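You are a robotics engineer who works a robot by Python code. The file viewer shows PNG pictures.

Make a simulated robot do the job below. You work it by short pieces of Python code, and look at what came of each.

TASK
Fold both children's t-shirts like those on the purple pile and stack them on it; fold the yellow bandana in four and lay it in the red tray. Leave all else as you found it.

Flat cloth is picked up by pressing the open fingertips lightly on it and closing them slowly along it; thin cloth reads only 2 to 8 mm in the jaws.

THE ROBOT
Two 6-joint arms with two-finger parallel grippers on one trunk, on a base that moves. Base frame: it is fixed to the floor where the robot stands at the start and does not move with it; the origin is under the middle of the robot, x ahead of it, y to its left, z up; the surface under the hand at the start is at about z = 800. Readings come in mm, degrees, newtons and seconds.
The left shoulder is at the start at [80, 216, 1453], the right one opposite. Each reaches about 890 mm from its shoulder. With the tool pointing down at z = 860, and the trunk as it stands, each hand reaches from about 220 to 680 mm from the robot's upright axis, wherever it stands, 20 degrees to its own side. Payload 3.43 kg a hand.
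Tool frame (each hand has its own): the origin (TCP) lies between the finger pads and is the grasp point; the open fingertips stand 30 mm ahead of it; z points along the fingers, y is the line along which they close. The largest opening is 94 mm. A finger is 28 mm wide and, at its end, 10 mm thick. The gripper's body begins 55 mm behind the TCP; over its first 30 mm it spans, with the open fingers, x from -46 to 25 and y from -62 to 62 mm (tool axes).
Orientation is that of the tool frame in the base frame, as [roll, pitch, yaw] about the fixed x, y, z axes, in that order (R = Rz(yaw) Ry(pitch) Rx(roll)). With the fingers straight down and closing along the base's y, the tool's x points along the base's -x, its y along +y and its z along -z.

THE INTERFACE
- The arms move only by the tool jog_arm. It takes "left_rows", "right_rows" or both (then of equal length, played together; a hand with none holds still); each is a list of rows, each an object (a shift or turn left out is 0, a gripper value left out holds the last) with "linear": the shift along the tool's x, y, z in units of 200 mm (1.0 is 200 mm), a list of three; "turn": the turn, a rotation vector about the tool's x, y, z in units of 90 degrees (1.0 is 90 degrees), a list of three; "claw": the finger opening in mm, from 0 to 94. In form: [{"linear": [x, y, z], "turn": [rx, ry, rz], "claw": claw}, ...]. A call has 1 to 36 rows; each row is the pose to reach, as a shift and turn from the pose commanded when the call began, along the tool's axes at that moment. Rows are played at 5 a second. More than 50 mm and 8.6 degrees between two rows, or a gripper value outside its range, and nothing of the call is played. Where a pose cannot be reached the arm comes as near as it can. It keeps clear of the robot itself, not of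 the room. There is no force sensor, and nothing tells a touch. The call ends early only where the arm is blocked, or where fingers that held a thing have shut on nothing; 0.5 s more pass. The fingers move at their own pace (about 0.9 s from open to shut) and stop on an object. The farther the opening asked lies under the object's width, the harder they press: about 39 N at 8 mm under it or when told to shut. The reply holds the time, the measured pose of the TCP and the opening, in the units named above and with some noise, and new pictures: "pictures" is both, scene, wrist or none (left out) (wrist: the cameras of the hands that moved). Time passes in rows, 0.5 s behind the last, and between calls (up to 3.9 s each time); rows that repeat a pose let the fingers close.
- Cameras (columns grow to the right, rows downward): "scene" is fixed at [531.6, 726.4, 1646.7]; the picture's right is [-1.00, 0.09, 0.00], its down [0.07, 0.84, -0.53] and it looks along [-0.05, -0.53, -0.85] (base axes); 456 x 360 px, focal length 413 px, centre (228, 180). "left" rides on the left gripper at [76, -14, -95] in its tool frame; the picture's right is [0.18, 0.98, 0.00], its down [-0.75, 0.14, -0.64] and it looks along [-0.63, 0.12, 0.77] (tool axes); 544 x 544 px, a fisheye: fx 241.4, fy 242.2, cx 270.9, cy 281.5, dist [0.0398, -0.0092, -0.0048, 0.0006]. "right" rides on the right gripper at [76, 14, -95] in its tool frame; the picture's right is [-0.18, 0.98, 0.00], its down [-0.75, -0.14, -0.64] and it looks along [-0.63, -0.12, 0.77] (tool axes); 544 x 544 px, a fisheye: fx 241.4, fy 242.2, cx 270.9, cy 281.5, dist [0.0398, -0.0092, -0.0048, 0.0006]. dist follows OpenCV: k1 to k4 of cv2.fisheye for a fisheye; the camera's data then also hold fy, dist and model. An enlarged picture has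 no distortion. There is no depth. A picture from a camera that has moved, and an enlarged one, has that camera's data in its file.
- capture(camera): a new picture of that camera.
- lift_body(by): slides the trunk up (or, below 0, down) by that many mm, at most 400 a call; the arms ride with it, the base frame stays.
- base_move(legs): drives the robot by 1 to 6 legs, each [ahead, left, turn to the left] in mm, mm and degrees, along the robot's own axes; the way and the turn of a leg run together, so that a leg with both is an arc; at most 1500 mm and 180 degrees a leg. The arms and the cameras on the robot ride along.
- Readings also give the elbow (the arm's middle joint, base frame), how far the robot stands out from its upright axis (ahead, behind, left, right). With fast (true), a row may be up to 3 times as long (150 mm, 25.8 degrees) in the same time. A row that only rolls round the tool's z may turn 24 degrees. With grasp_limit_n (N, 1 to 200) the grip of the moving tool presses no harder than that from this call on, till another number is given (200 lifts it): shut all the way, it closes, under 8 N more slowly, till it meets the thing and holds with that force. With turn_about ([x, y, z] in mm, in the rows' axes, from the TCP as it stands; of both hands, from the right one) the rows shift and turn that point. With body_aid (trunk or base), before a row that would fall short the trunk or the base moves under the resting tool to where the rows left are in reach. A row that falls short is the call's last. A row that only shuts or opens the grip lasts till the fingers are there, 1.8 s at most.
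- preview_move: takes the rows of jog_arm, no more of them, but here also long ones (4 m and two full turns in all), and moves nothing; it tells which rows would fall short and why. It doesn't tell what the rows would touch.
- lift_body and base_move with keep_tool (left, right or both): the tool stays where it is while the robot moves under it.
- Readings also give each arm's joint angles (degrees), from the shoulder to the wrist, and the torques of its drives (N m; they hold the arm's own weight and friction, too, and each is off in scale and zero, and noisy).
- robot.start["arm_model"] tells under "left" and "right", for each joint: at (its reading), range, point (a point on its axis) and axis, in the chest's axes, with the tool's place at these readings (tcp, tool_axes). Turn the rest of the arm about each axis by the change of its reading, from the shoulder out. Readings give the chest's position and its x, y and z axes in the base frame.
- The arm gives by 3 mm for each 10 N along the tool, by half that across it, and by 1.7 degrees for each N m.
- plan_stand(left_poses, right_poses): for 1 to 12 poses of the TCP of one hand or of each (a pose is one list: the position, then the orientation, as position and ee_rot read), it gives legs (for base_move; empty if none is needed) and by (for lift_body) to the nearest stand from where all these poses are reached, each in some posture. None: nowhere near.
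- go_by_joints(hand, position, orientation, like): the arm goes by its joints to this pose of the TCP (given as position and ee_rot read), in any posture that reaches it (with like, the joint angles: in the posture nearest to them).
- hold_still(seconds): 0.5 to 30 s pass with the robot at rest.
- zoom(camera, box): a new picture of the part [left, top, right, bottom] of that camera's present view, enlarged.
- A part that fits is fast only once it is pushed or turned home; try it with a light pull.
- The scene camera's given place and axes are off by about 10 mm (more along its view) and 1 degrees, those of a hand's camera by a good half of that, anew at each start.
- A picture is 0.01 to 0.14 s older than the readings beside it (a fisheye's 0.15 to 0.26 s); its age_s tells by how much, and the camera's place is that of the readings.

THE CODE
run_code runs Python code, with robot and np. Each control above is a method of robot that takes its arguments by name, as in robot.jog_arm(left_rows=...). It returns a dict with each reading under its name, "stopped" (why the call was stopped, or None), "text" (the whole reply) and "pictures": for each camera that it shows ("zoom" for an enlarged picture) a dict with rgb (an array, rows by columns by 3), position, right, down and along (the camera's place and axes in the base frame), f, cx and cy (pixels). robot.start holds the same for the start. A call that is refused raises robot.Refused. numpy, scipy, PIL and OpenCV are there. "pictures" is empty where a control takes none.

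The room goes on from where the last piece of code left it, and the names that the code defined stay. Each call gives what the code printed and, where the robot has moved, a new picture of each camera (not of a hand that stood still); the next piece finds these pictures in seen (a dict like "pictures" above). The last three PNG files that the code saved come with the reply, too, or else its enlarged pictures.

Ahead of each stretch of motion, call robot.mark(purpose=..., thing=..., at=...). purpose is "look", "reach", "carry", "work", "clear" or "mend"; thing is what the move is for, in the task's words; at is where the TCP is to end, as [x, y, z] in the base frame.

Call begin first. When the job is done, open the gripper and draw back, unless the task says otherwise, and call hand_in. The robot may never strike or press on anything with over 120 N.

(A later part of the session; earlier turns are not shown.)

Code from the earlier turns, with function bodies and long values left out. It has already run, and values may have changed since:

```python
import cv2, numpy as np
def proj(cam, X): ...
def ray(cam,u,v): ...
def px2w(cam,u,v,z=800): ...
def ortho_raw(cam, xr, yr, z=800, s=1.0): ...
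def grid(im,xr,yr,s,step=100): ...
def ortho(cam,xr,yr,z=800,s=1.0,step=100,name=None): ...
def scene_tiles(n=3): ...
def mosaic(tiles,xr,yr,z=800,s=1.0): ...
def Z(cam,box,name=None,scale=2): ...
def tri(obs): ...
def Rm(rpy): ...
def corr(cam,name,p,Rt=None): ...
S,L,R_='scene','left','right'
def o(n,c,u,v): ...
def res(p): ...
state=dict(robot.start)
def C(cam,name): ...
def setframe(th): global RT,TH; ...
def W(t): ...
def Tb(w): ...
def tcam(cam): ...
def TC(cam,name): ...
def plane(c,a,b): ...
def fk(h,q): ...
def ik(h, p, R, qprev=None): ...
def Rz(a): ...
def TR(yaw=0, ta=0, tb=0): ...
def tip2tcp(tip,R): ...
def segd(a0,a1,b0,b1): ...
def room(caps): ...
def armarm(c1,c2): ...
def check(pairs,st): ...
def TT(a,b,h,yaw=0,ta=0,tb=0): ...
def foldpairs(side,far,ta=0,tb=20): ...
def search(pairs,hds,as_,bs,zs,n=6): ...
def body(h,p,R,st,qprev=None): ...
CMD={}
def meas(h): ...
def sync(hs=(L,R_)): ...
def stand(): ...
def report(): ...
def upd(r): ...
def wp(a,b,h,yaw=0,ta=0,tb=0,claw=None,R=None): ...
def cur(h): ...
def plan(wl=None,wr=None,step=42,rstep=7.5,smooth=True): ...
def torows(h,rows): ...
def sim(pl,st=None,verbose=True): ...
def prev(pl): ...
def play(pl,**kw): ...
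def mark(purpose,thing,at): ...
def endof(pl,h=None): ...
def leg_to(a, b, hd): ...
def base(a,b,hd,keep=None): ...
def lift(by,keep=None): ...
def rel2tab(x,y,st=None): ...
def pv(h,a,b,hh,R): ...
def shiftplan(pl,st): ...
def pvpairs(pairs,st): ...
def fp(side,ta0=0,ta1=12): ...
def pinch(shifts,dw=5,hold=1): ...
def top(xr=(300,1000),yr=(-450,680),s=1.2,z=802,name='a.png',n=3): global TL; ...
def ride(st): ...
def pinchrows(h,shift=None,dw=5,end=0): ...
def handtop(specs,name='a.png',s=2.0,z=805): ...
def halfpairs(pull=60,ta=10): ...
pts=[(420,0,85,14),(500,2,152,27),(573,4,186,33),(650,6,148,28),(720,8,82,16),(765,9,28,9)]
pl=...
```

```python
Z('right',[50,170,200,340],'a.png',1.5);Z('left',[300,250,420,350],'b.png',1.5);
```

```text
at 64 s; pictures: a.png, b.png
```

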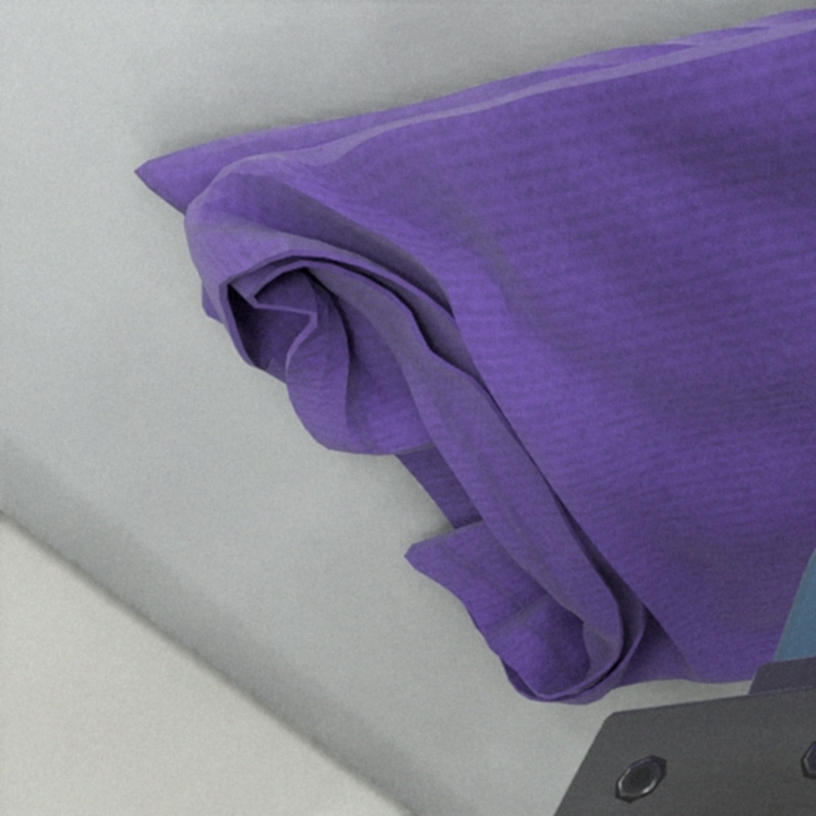

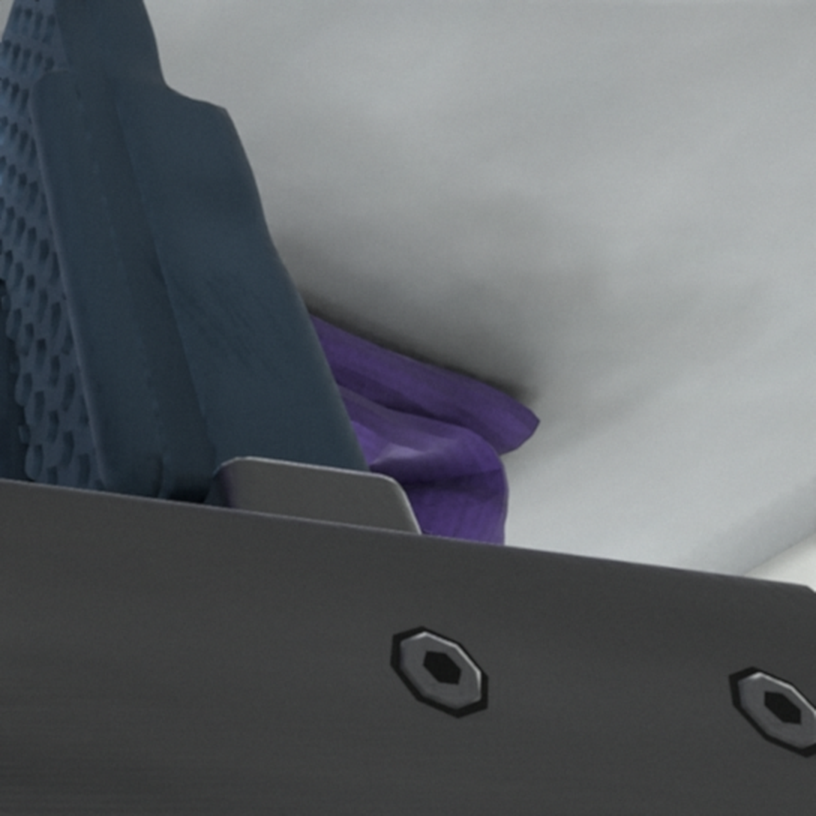

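```python
pl=plan(None,[wp(610,346,24,90,8,claw=44),wp(610,346,5,90,8)],step=[25,7])
sim(pl)
mark('reach','purple t-shirt',endof(pl,R_)); play(pl); report()
Z('right',[190,120,400,330],'a.png',1.5);
```

```text
5 rows {'reach': (8.2, 'left', 0, 'j6'), 'room': (50, 'left', 0, 'left wall/5'), 'arms': (71, 4), 'dq': (5.5, 'right', 1)}
t 65.1 stand [ 1.1950e+02  2.6570e+02 -5.0000e-01  1.3809e+03] stopped None
  left tip [558.7 499.8 884.4] err [-1.2 -0.   0.4] ang 0.3 open 30.7 q [4.0, -2.0, 0.0, 117.0, 1.0, -107.0, -73.0] tq [-1.36, 10.45, -1.04, 5.02, 0.05, 0.32, -0.09]
  right tip [609.2 346.2 805.9] err [-0.8  0.2  1.9] ang 0.1 open 45.8 q [-38.0, 20.0, 0.0, 73.0, -5.0, -87.0, -52.0] tq [-0.69, 12.95, 0.06, 7.44, 0.02, -0.02, 0.2]
at 65 s; pictures: scene, right, a.png
```

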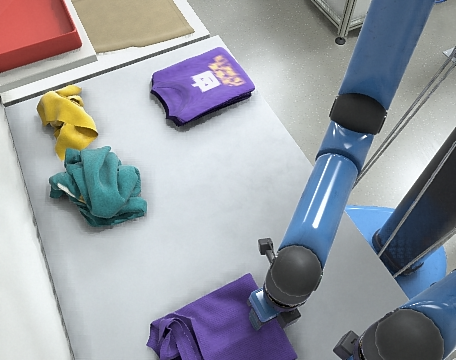

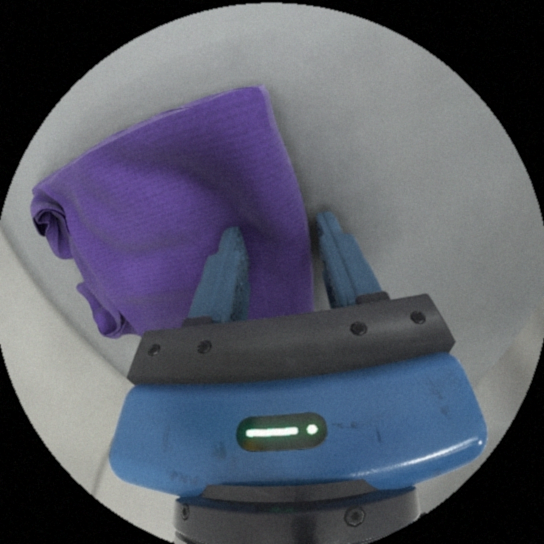

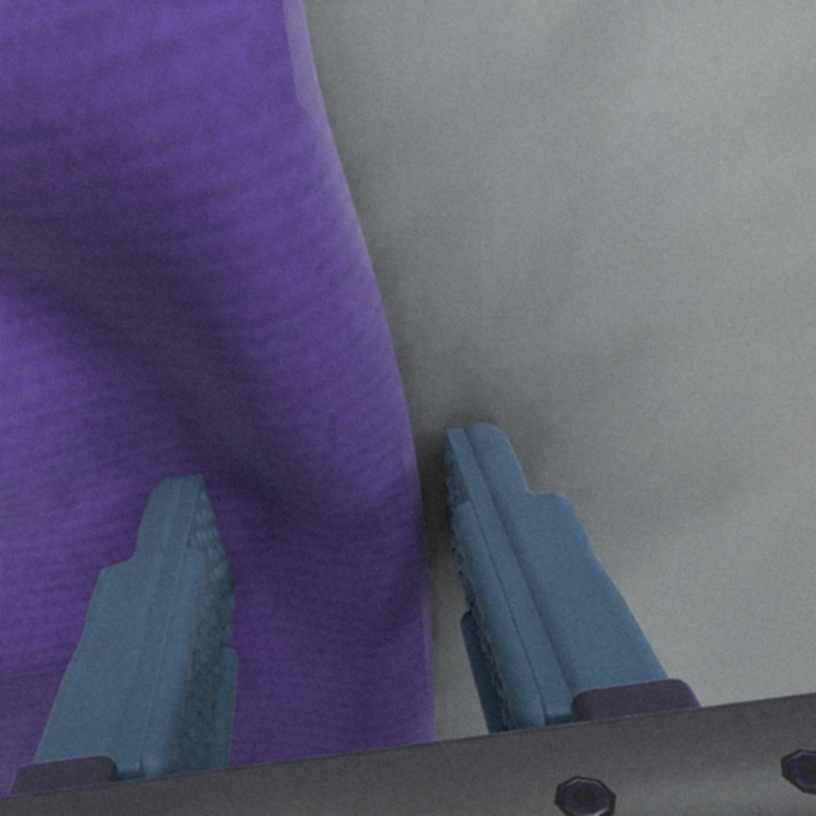

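```python
mark('carry','purple t-shirt',[630,346,960])
pinch({R_:[1,0,0.06]},dw=5); report()
if state['right_opening']>3.5:
    r=lift(120); report()
    Z('right',[130,100,420,340],'a.png',1.5);Z('scene',[150,220,330,360],'b.png',2)
```

```text
t 67.5 stand [ 1.1960e+02  2.6570e+02 -5.0000e-01  1.3809e+03] stopped None
  left tip [558.7 499.8 884.4] err [-1.2 -0.   0.4] ang 0.3 open 30.7 q [4.0, -2.0, 0.0, 117.0, 1.0, -107.0, -73.0] tq [-1.45, 11.03, -1.11, 5.34, 0.06, 0.27, -0.15]
  right tip [628.9 346.6 808. ] err [-1.   0.6  2.8] ang 0.1 open 7.6 q [-37.0, 24.0, 0.0, 69.0, -5.0, -86.0, -53.0] tq [-0.2, 14.08, -0.25, 7.59, 0.0, 0.22, 0.23]
t 70.1 stand [ 1.2030e+02  2.6600e+02 -5.0000e-01  1.5007e+03] stopped None
  left tip [ 559.1  499.8 1003. ] err [0. 0. 0.] ang 0.0 open 30.7 q [4.0, -2.0, 0.0, 117.0, 1.0, -107.0, -73.0] tq [-1.45, 11.29, -0.91, 5.68, 0.05, 0.16, -0.14]
  right tip [629.6 346.3 925.3] err [0. 0. 0.] ang 0.0 open 7.1 q [-37.0, 24.0, 0.0, 69.0, -5.0, -86.0, -53.0] tq [-0.59, 15.93, 0.25, 9.43, 0.09, -0.03, 0.12]
at 70 s; pictures: scene, right, left, a.png, b.png
```

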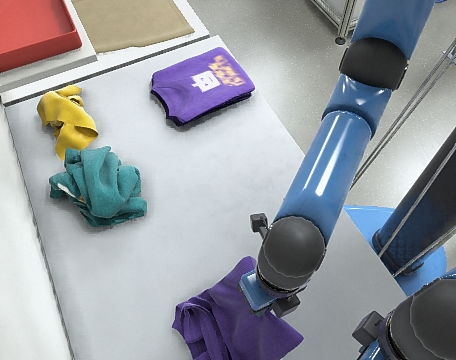

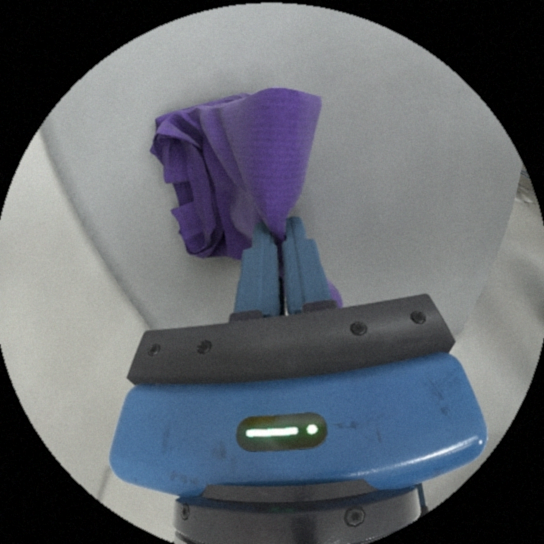

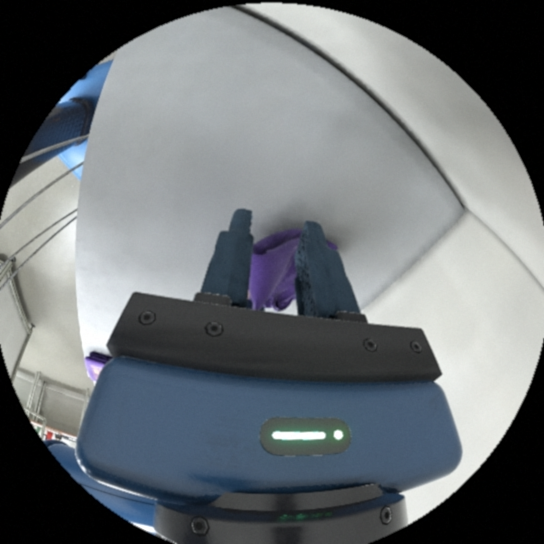

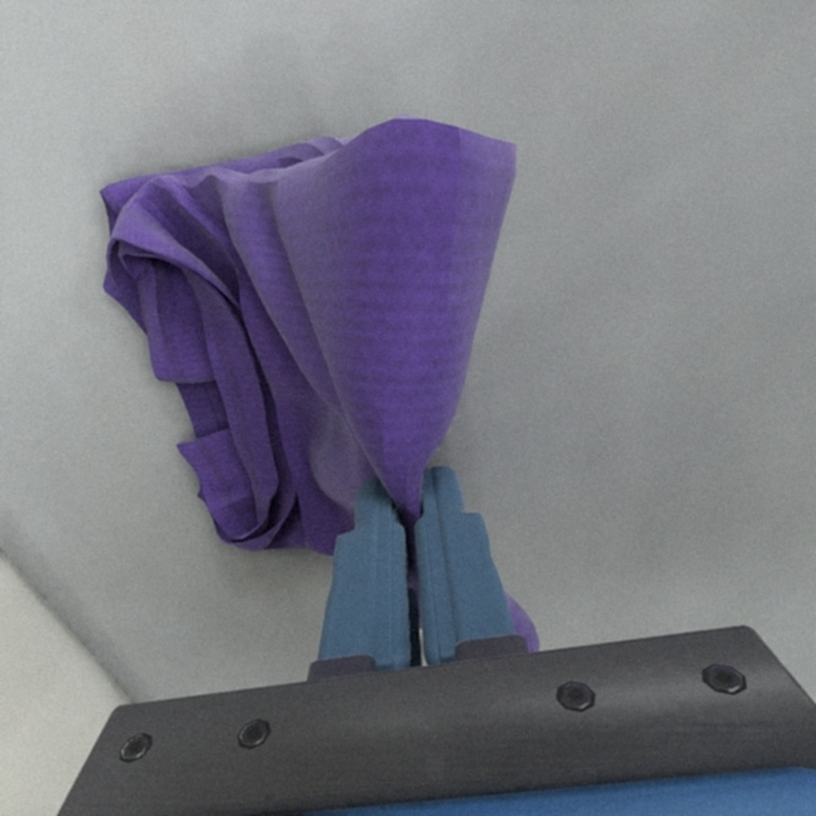

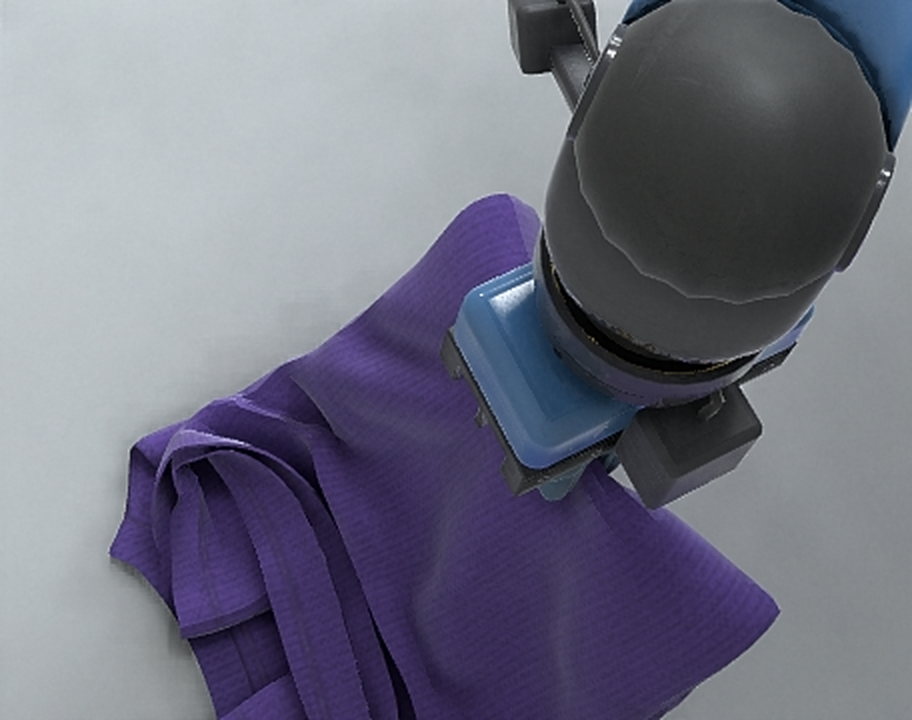

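```python
pl=plan(None,[wp(628,343,215,90,8),wp(615,300,274,75,8),wp(580,50,280,0,12,-3),wp(590,-258,276,-90,10,-3)],step=[35,35,30,30],rstep=8.3)
sim(pl); prev(pl)
mark('carry','purple t-shirt',endof(pl,R_)); play(pl); report()
Z('scene',[100,0,300,150],'a.png',2);Z('right',[130,60,420,340],'b.png',1.5);
```

```text
27 rows {'reach': (-1.9, 'right', 11, 'j6'), 'room': (50, 'left', 26, 'left wall/5'), 'arms': (72, 1), 'dq': (5.8, 'right', 4)}
right hand would fall short: row 10, 11, 12, 13, 14, 15 (row 10: joint 5 at its end (1 is at the shoulder); short by 17.0 mm and 5.0 degrees; another posture of the arm reaches the last pose; with body_aid the robot looks for a place from which the rows are in reach)
t 72.8 stand [ 1.2020e+02  2.6560e+02 -5.0000e-01  1.5008e+03] stopped None
  left tip [ 559.3  499.6 1004.2] err [ 0.2 -0.2  1.2] ang 0.0 open 30.7 q [4.0, -2.0, 0.0, 117.0, 1.0, -107.0, -73.0] tq [-1.85, 10.57, -1.01, 5.46, -0.06, 0.35, -0.11]
  right tip [ 599.8  228.7 1074.4] err [  9.7 485.2  -0.6] ang 139.9 open 6.7 q [-27.0, 13.0, 0.0, 111.0, -5.0, -115.0, -26.0] tq [-1.35, 13.28, 0.15, 8.14, 0.02, 0.11, 0.1]
at 75 s; pictures: scene, right, a.png, b.png
```

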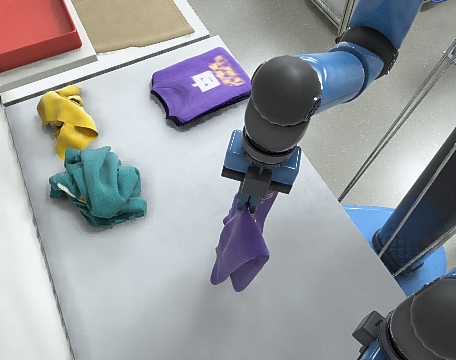

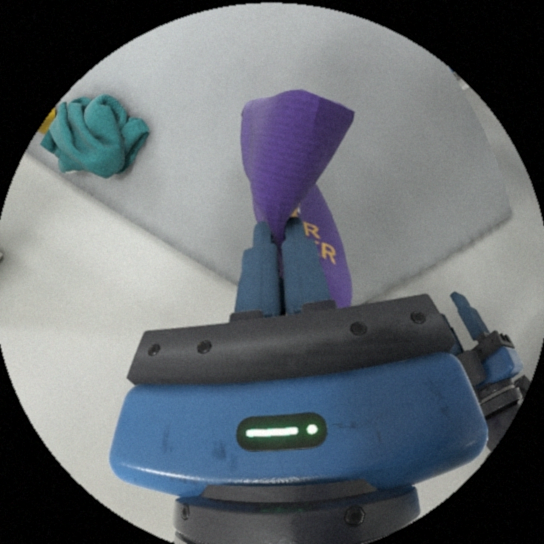

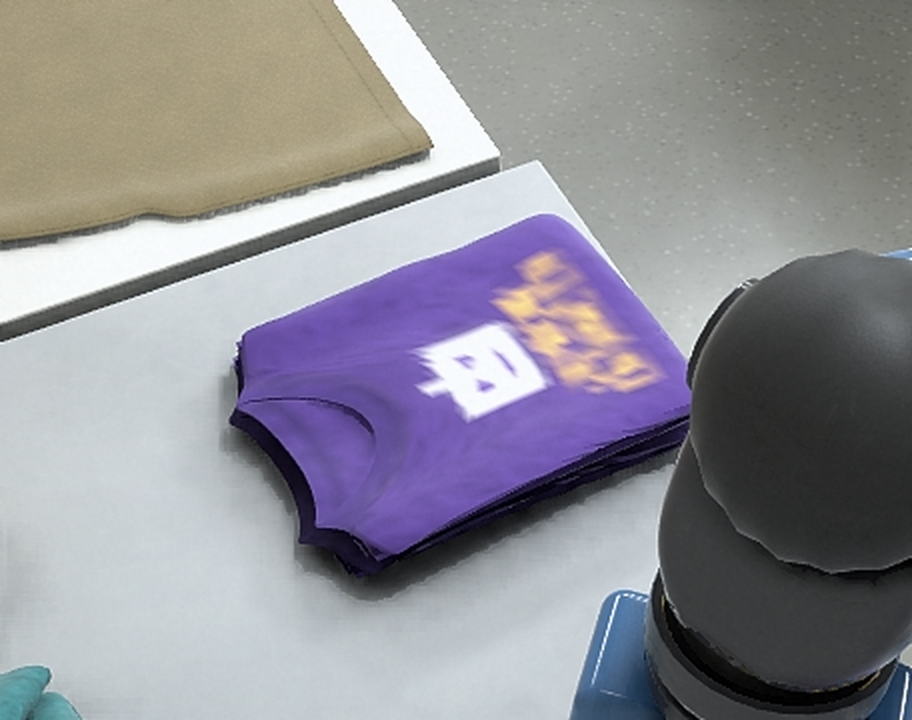

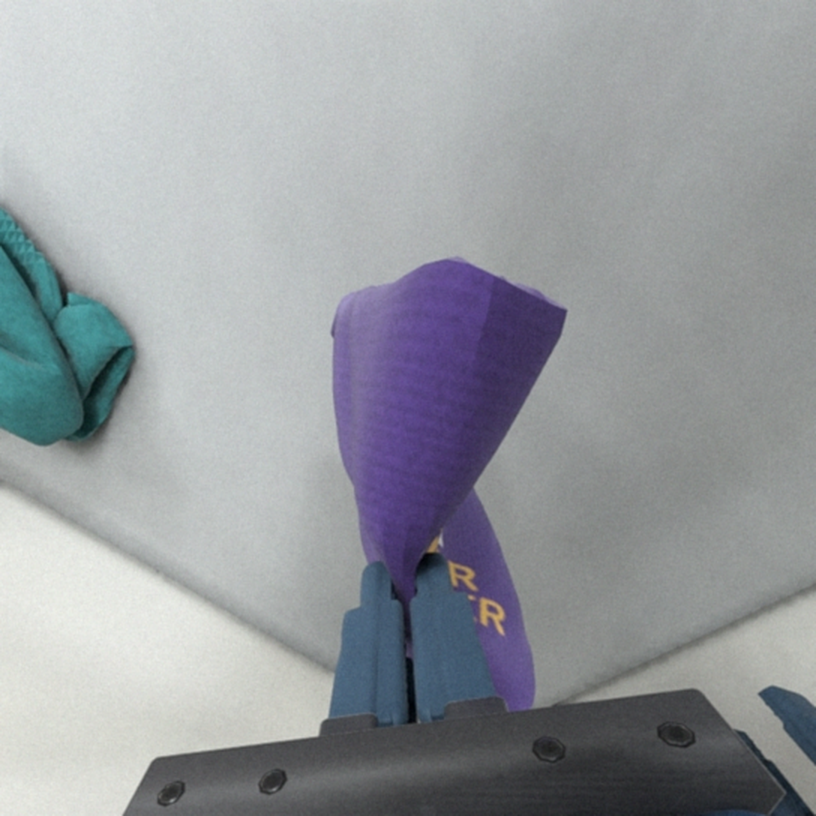

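```python
sync([R_])
def ok(pl):
    t=robot.preview_move(**{h+'_rows':torows(h,pl[h][:36]) for h in pl})['text']
    if 'every row' not in t: print(t[:700])
    return 'every row' in t
_play=play
def play(pl,check=True,**kw):
    n=len(next(iter(pl.values()))); nch=int(np.ceil(n/36)); sz=int(np.ceil(n/nch))
    for i in range(0,n,sz):
        part={h:pl[h][i:i+sz] for h in pl}
        if check and not ok(part): raise Exception('preview fails')
        r=_play(part,**kw)
        for h in pl:
            if np.linalg.norm(meas(h)[0]-CMD[h][0])>15: print(r['text']); sync([h]); raise Exception('fell short')
    return r
pl=plan(None,[wp(596,150,276,32,17,3),wp(590,0,276,-10,19,-2),wp(590,-258,272,-90,12,-4)],step=30,rstep=8.3)
sim(pl)
mark('carry','purple t-shirt',endof(pl,R_)); play(pl); report()
sA=Z('scene',[100,0,300,150],'a.png',2);rA=Z('right',[130,60,420,340],'b.png',1.5);
```

```text
19 rows {'reach': (1.5, 'right', 0, 'j6'), 'room': (50, 'left', 18, 'left wall/5'), 'arms': (197, 0), 'dq': (5.5, 'right', 18)}
t 79.7 stand [ 1.2010e+02  2.6580e+02 -5.0000e-01  1.5008e+03] stopped None
  left tip [ 559.2  499.8 1004.1] err [0.1 0.1 1.1] ang 0.0 open 30.7 q [4.0, -2.0, 0.0, 117.0, 1.0, -107.0, -73.0] tq [-1.79, 11.23, -1.23, 4.96, -0.04, 0.32, -0.13]
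  right tip [ 588.3 -258.1 1071.9] err [-1.8 -0.2  0.9] ang 0.3 open 4.2 q [40.0, 20.0, 0.0, 101.0, 5.0, -109.0, 51.0] tq [-0.7, 14.83, -0.41, 9.28, 0.24, 0.24, 0.29]
at 81 s; pictures: scene, right, a.png, b.png
```

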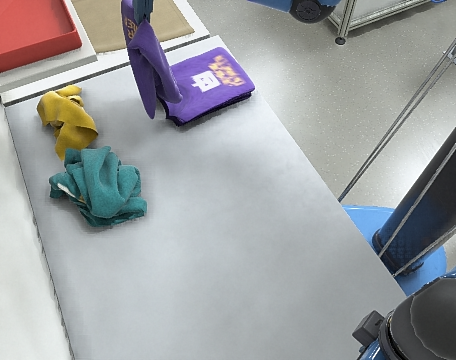

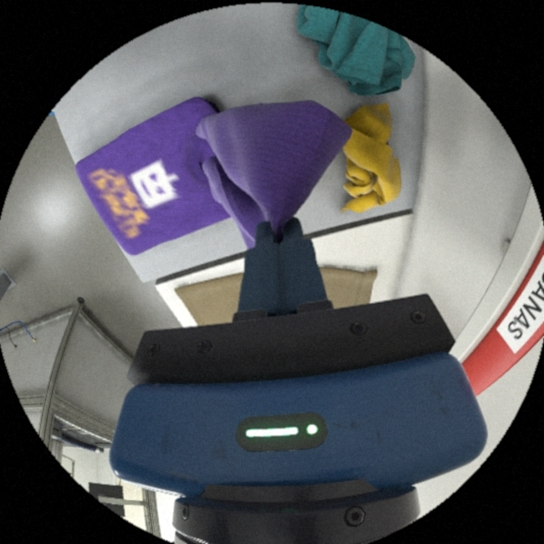

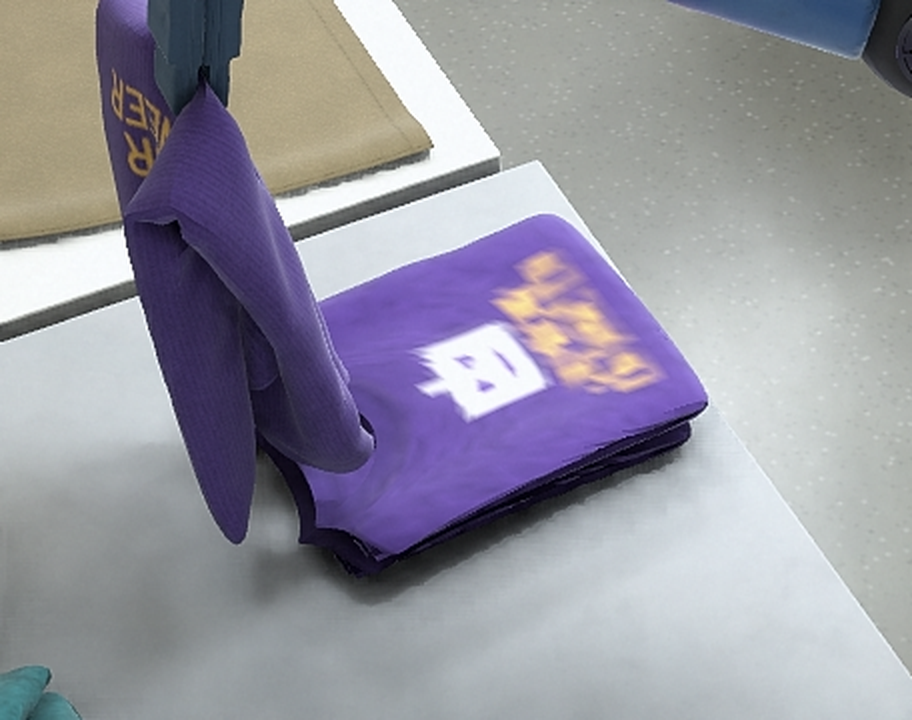

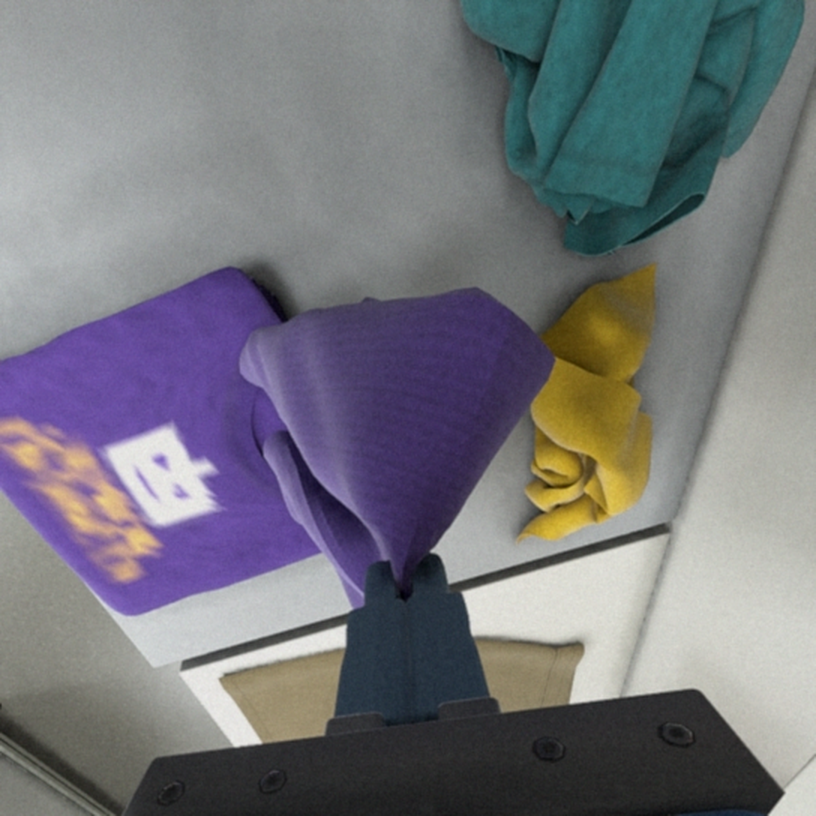

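```python
cA=TC(sA,S)
def onplane(c,u,v,ax,val):
    d=ray(c,u,v); t=(val-c['position'][ax])/d[ax]; return (c['position']+t*d).round()
for nm,uv in dict(shoulder=(237,543),hem=(345,472),hemtip=(373,440),topcorner=(128,218),fing=(205,85)).items():
    print(nm,[onplane(cA,uv[0]/2,uv[1]/2,1,b).tolist() for b in(-165,-185,-245)])
cR=TC(rA,R_)
print(tri([(cA,128/2,218/2),(cR,553/1.5,358/1.5)]),tri([(cA,180/2,222/2),(cR,478/1.5,288/1.5)]),tri([(cA,373/2,440/2),(cR,241/1.5,365/1.5)]))
Z('left',[60,330,130,400],'a.png',1.5); Z('right',[290,0,440,130],'b.png',1.5); rB=Z('right',[330,90,420,230],'c.png',1.5)
rT=robot.zoom(camera='right',box=[280,0,430,110])['pictures']['zoom']; rT=TC(rT,R_); rB=TC(rB,R_); rFull=TC(robot.capture(camera='right')['pictures']['right'],R_)
```

```text
shoulder [[637.0, -165.0, 874.0], [633.0, -185.0, 850.0], [622.0, -245.0, 779.0]]
hem [[573.0, -165.0, 896.0], [567.0, -185.0, 873.0], [550.0, -245.0, 804.0]]
hemtip [[556.0, -165.0, 912.0], [549.0, -185.0, 889.0], [531.0, -245.0, 822.0]]
topcorner [[649.0, -165.0, 1092.0], [645.0, -185.0, 1076.0], [635.0, -245.0, 1025.0]]
fing [[605.0, -165.0, 1143.0], [600.0, -185.0, 1128.0], [586.0, -245.0, 1082.0]]
(array([ 643.4, -199. , 1064.3]), array([0.6, 0.6])) (array([ 622.8, -181.2, 1066.8]), array([1.6, 1.6])) (array([ 544.9, -198.8,  873.6]), array([0.2, 0.2]))
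at 81 s; pictures: a.png, b.png, c.png
```

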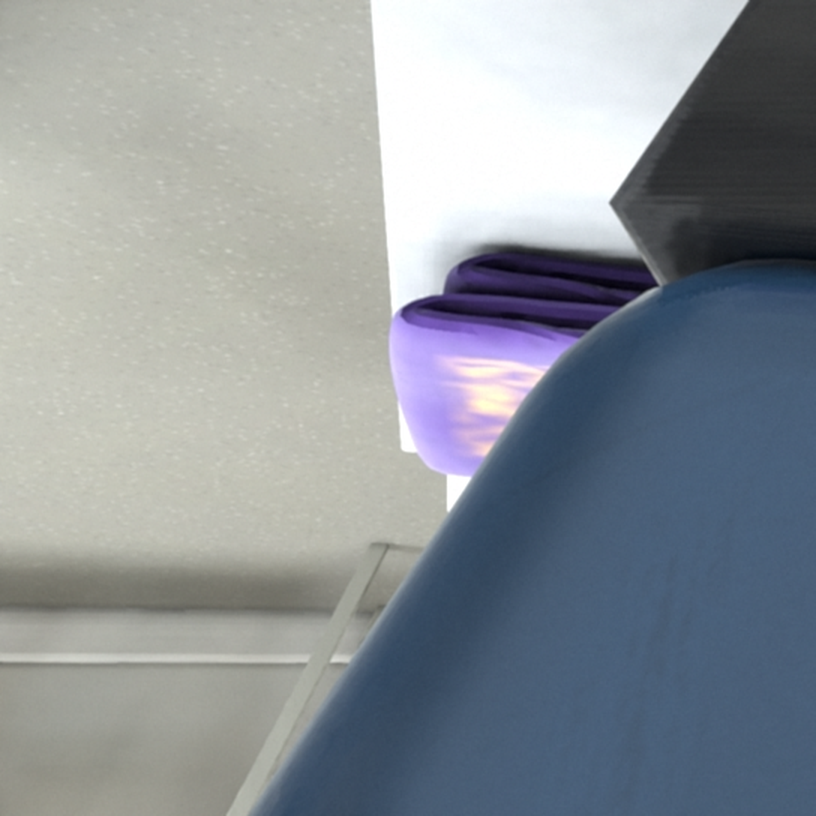

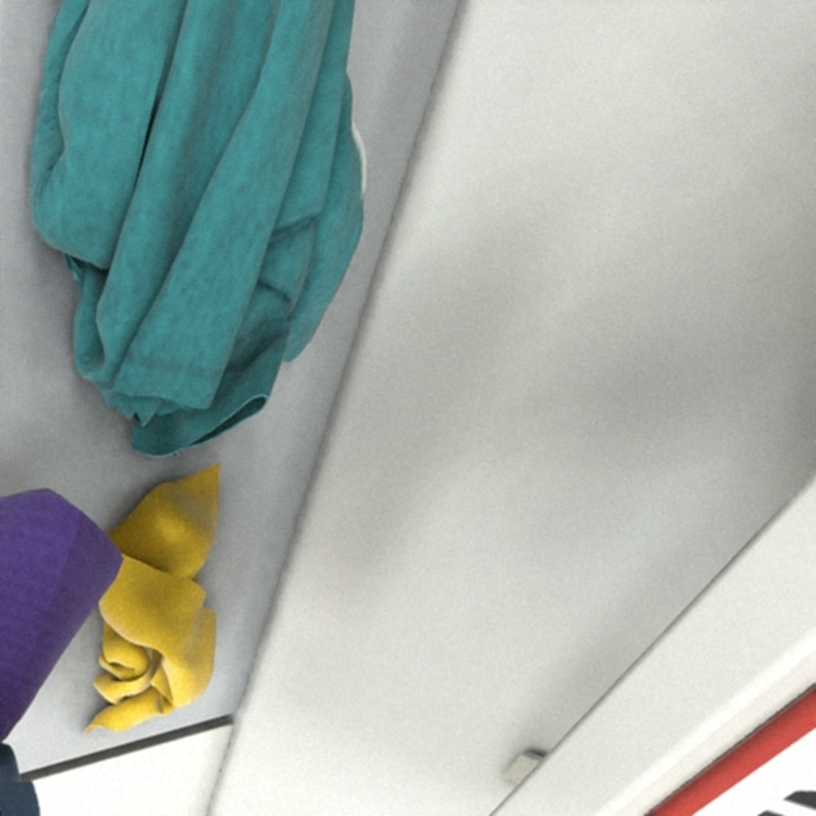

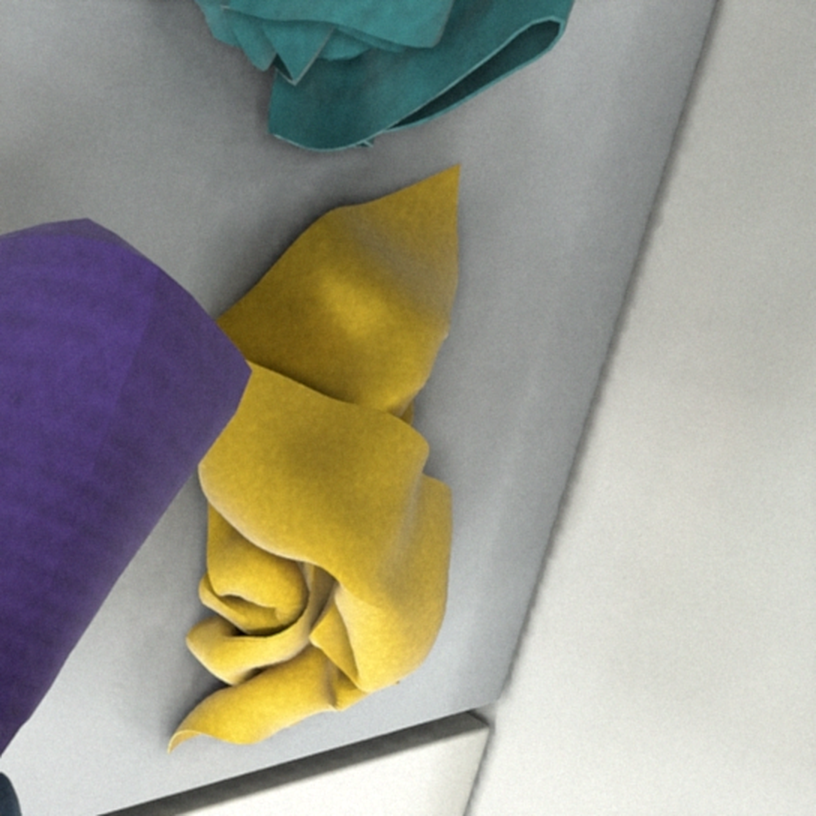

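```python
pl=plan(None,[wp(612,-254,250,-90,13,-3),wp(604,-254,234,-90,15,-2),wp(560,-255,211,-90,24),wp(500,-258,164,-90,35),wp(440,-261,106,-90,45),wp(392,-263,64,-90,51),wp(372,-264,52,-90,53)],step=[25,12,22,26,26,22,12])
sim(pl)
mark('carry','purple t-shirt',endof(pl,R_)); play(pl); report()
sA=Z('scene',[120,10,300,150],'a.png',2);rA=Z('right',[130,60,460,340],'b.png',1.5);
top((300,680),(-450,-80),2.5,848,'c.png')
```

```text
22 rows {'reach': (8.2, 'left', 0, 'j6'), 'room': (50, 'left', 21, 'left wall/5'), 'arms': (327, 0), 'dq': (6.1, 'right', 13)}
t 86.2 stand [ 1.2010e+02  2.6580e+02 -5.0000e-01  1.5008e+03] stopped None
  left tip [ 559.2  499.8 1004.2] err [0.1 0.1 1.2] ang 0.0 open 30.7 q [4.0, -2.0, 0.0, 117.0, 1.0, -107.0, -73.0] tq [-1.7, 10.68, -0.85, 4.98, -0.02, 0.29, -0.15]
  right tip [ 371.4 -263.4  851.4] err [-0.6  0.7  0.4] ang 0.2 open 4.2 q [92.0, -2.0, 0.0, 71.0, 54.0, -80.0, -18.0] tq [0.16, 7.65, -0.36, 7.48, 0.53, -0.35, 0.18]
at 86 s; pictures: scene, right, a.png, b.png, c.png
```

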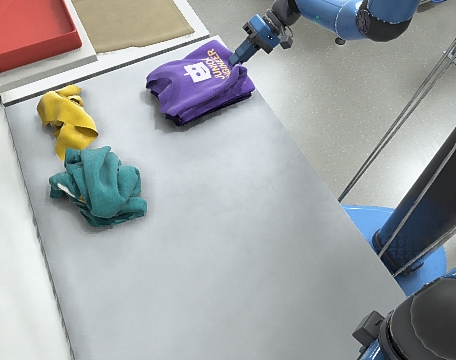

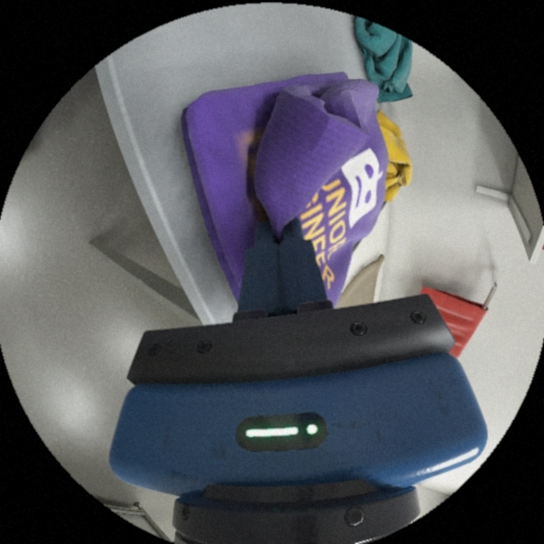

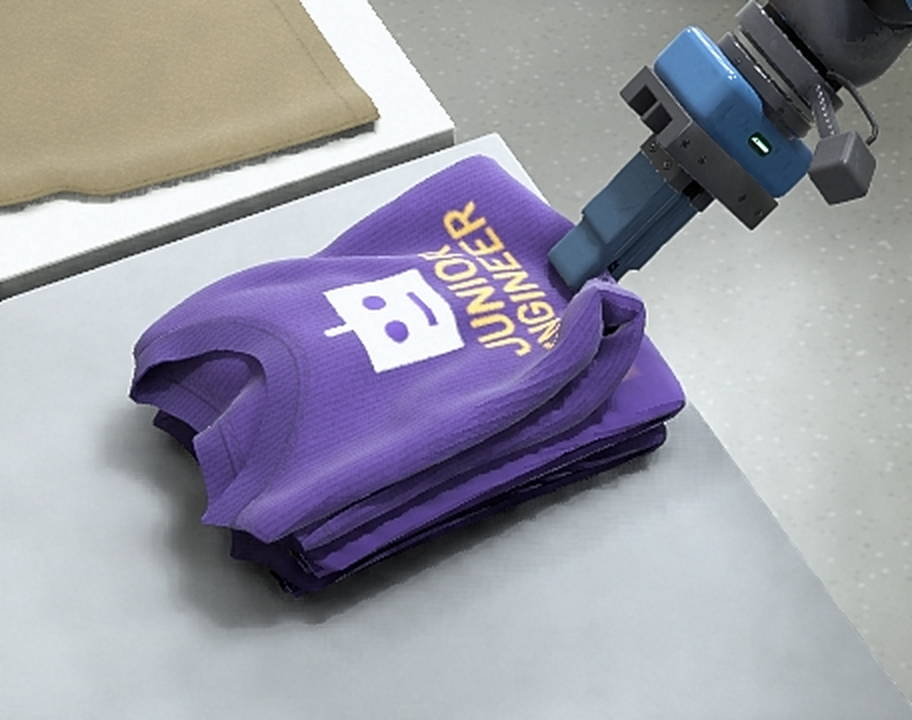

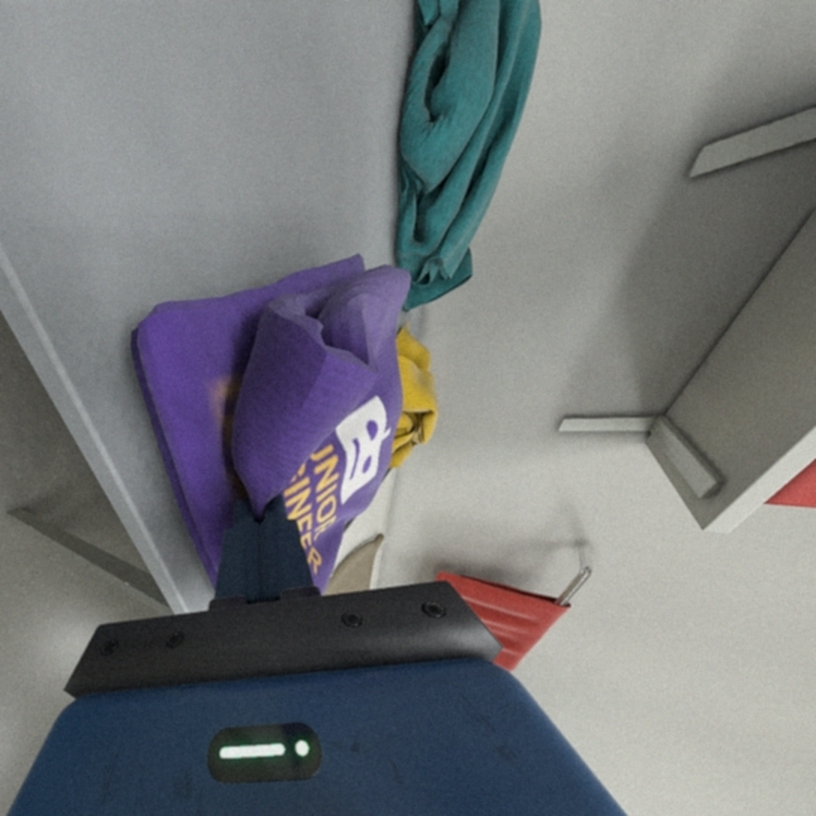

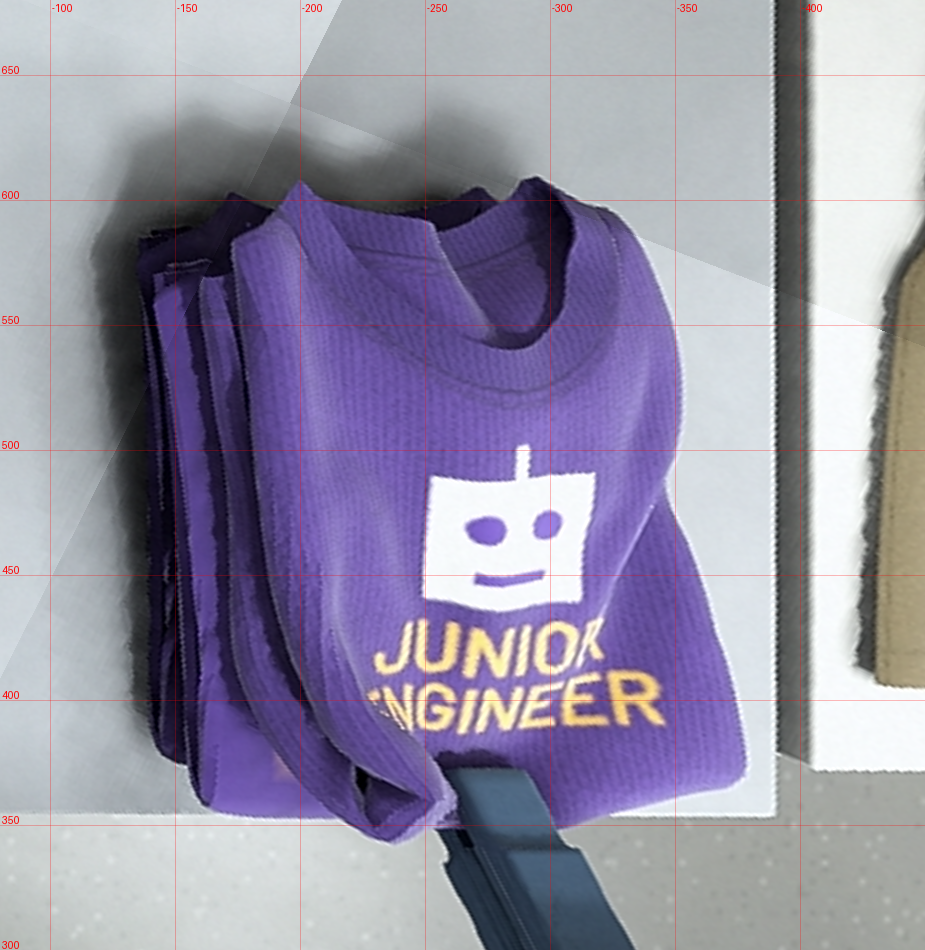

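```python
pl=plan(None,[wp(358,-264,47,-90,54),wp(357,-264,49,-90,54,claw=18),wp(355,-264,52,-90,54,claw=28),wp(318,-262,62,-90,54,claw=30),wp(305,-230,100,-90,45)],step=[7,3,3,14,30])
sim(pl)
mark('clear','purple t-shirt',endof(pl,R_)); play(pl); report()
sA=Z('scene',[120,10,300,150],'a.png',2);rA=Z('right',[130,60,460,340],'b.png',1.5);
top((300,680),(-450,-80),2.5,848,'c.png')
```

```text
11 rows {'reach': (4.8, 'right', 8, 'j1'), 'room': (50, 'left', 10, 'left wall/5'), 'arms': (304, 10), 'dq': (12.0, 'right', 10)}
t 89.0 stand [ 1.2010e+02  2.6740e+02 -5.0000e-01  1.5007e+03] stopped None
  left tip [ 559.2  500.9 1004. ] err [0.1 1.1 1. ] ang 0.0 open 30.7 q [4.0, -2.0, 0.0, 117.0, 1.0, -107.0, -73.0] tq [-1.81, 10.39, -0.79, 5.37, 0.09, 0.23, -0.19]
  right tip [ 304.5 -228.1  899.7] err [-0.7  2.1  0.6] ang 0.4 open 29.6 q [102.0, -10.0, 0.0, 94.0, 44.0, -94.0, -13.0] tq [-0.39, 4.63, -0.22, 8.38, 0.65, -0.24, 0.16]
at 89 s; pictures: scene, right, a.png, b.png, c.png
```

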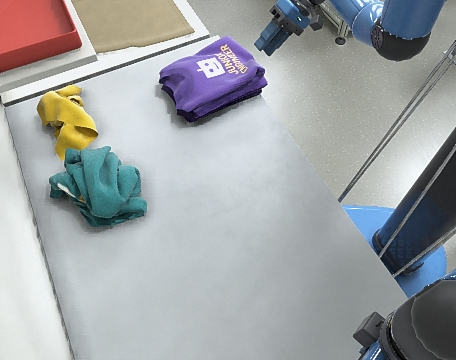

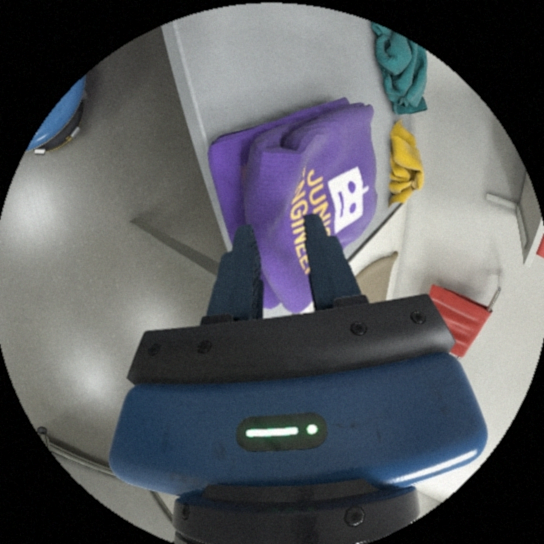

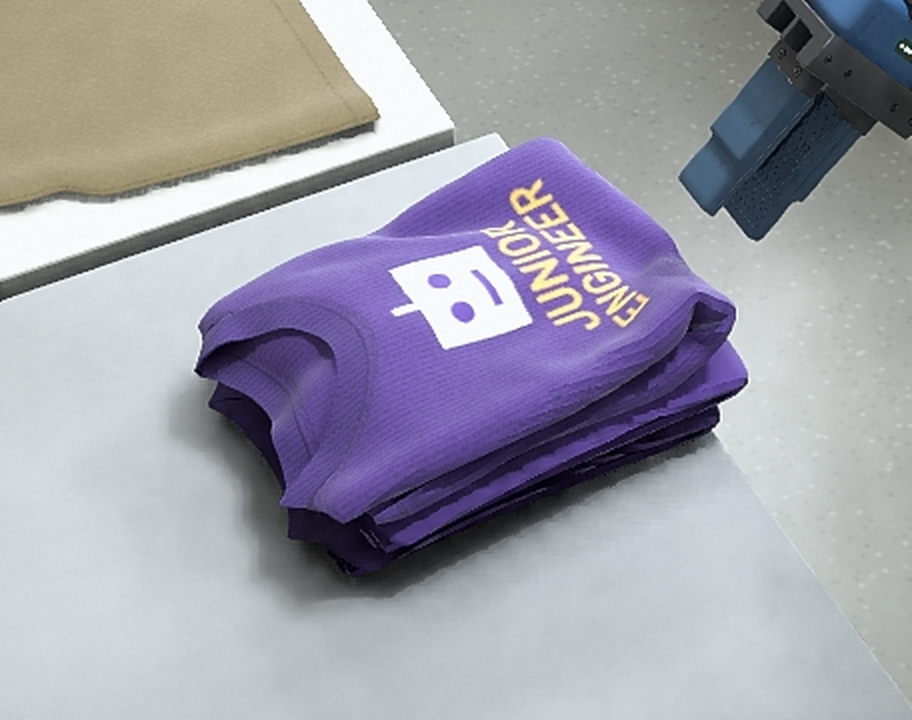

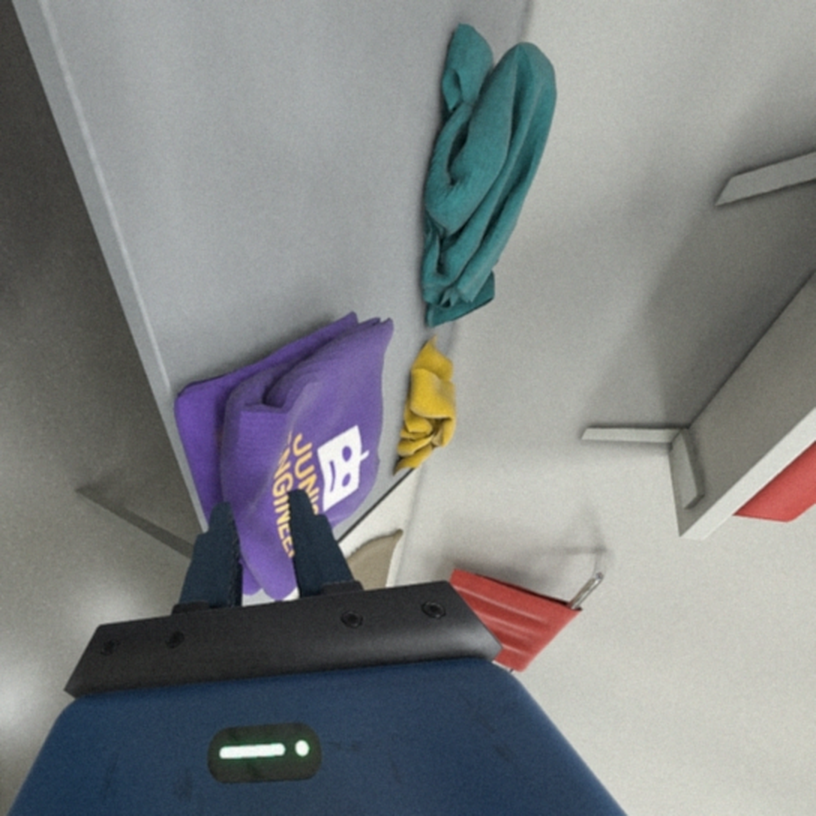

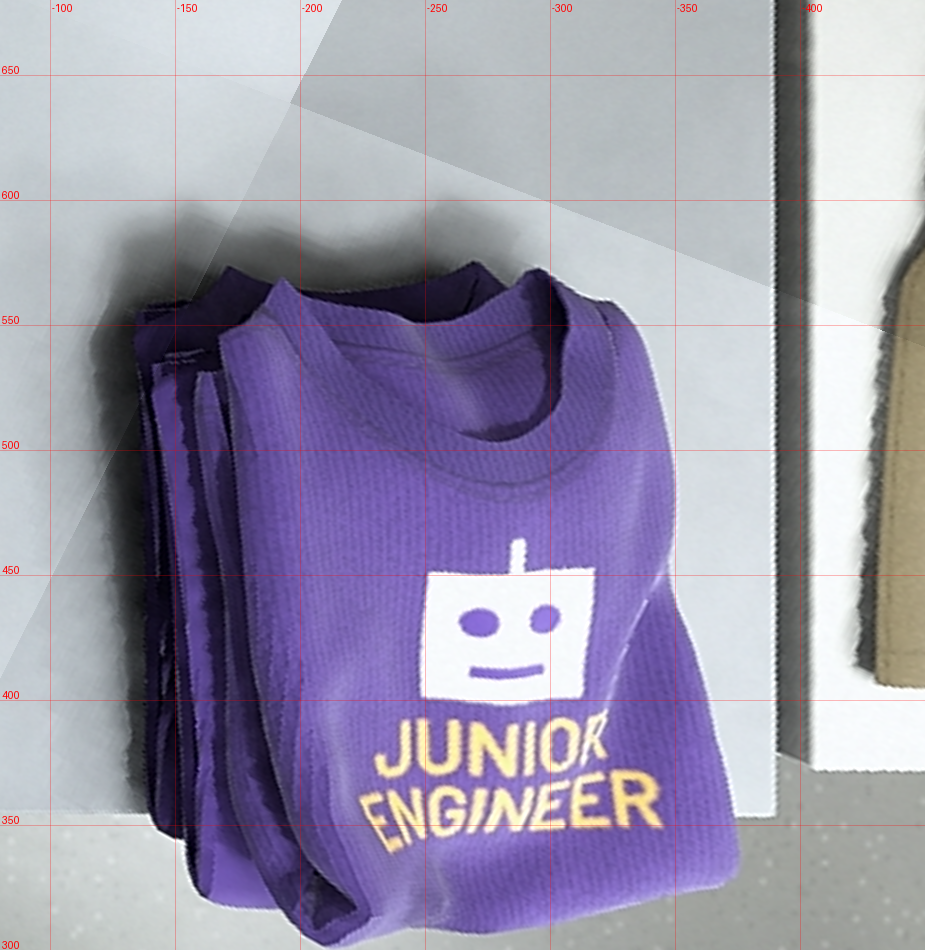

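```python
cA=TC(sA,S); cR=TC(rA,R_)
for nm,(s_,r_) in dict(eyeR=((437,282),(346,479)),eyeL=((462,312),(347,454)),faceBL=((534,320),(318,449)),faceTL=((444,349),(357,426)),faceBR=((478,246),(326,506)),shL=((345,521),(391,319)),foldL=((730,305),(284,408)),pileFL=((746,385),(178,398))).items():
    print(nm,tri([(cA,s_[0]/2,s_[1]/2),(cR,r_[0]/1.5,r_[1]/1.5)]))
Z('left',[55,330,125,400],'a.png',1.5); Z('right',[200,90,400,320],'b.png',1.5);
```

```text
eyeR (array([ 445.3, -268.1,  875.7]), array([1.3, 1.3]))
eyeL (array([ 443.2, -243.1,  876.3]), array([0.7, 0.7]))
faceBL (array([ 409.7, -228. ,  868.9]), array([1., 1.]))
faceTL (array([ 461.6, -225.4,  874.6]), array([0.7, 0.7]))
faceBR (array([ 414.7, -282.8,  873.9]), array([2.2, 2.2]))
shL (array([ 546.7, -159.7,  857.3]), array([0.5, 0.5]))
foldL (array([ 331.6, -174.4,  898.1]), array([5.2, 5.2]))
pileFL (array([ 316.6, -168.3,  835.1]), array([0.1, 0.1]))
at 89 s; pictures: a.png, b.png
```

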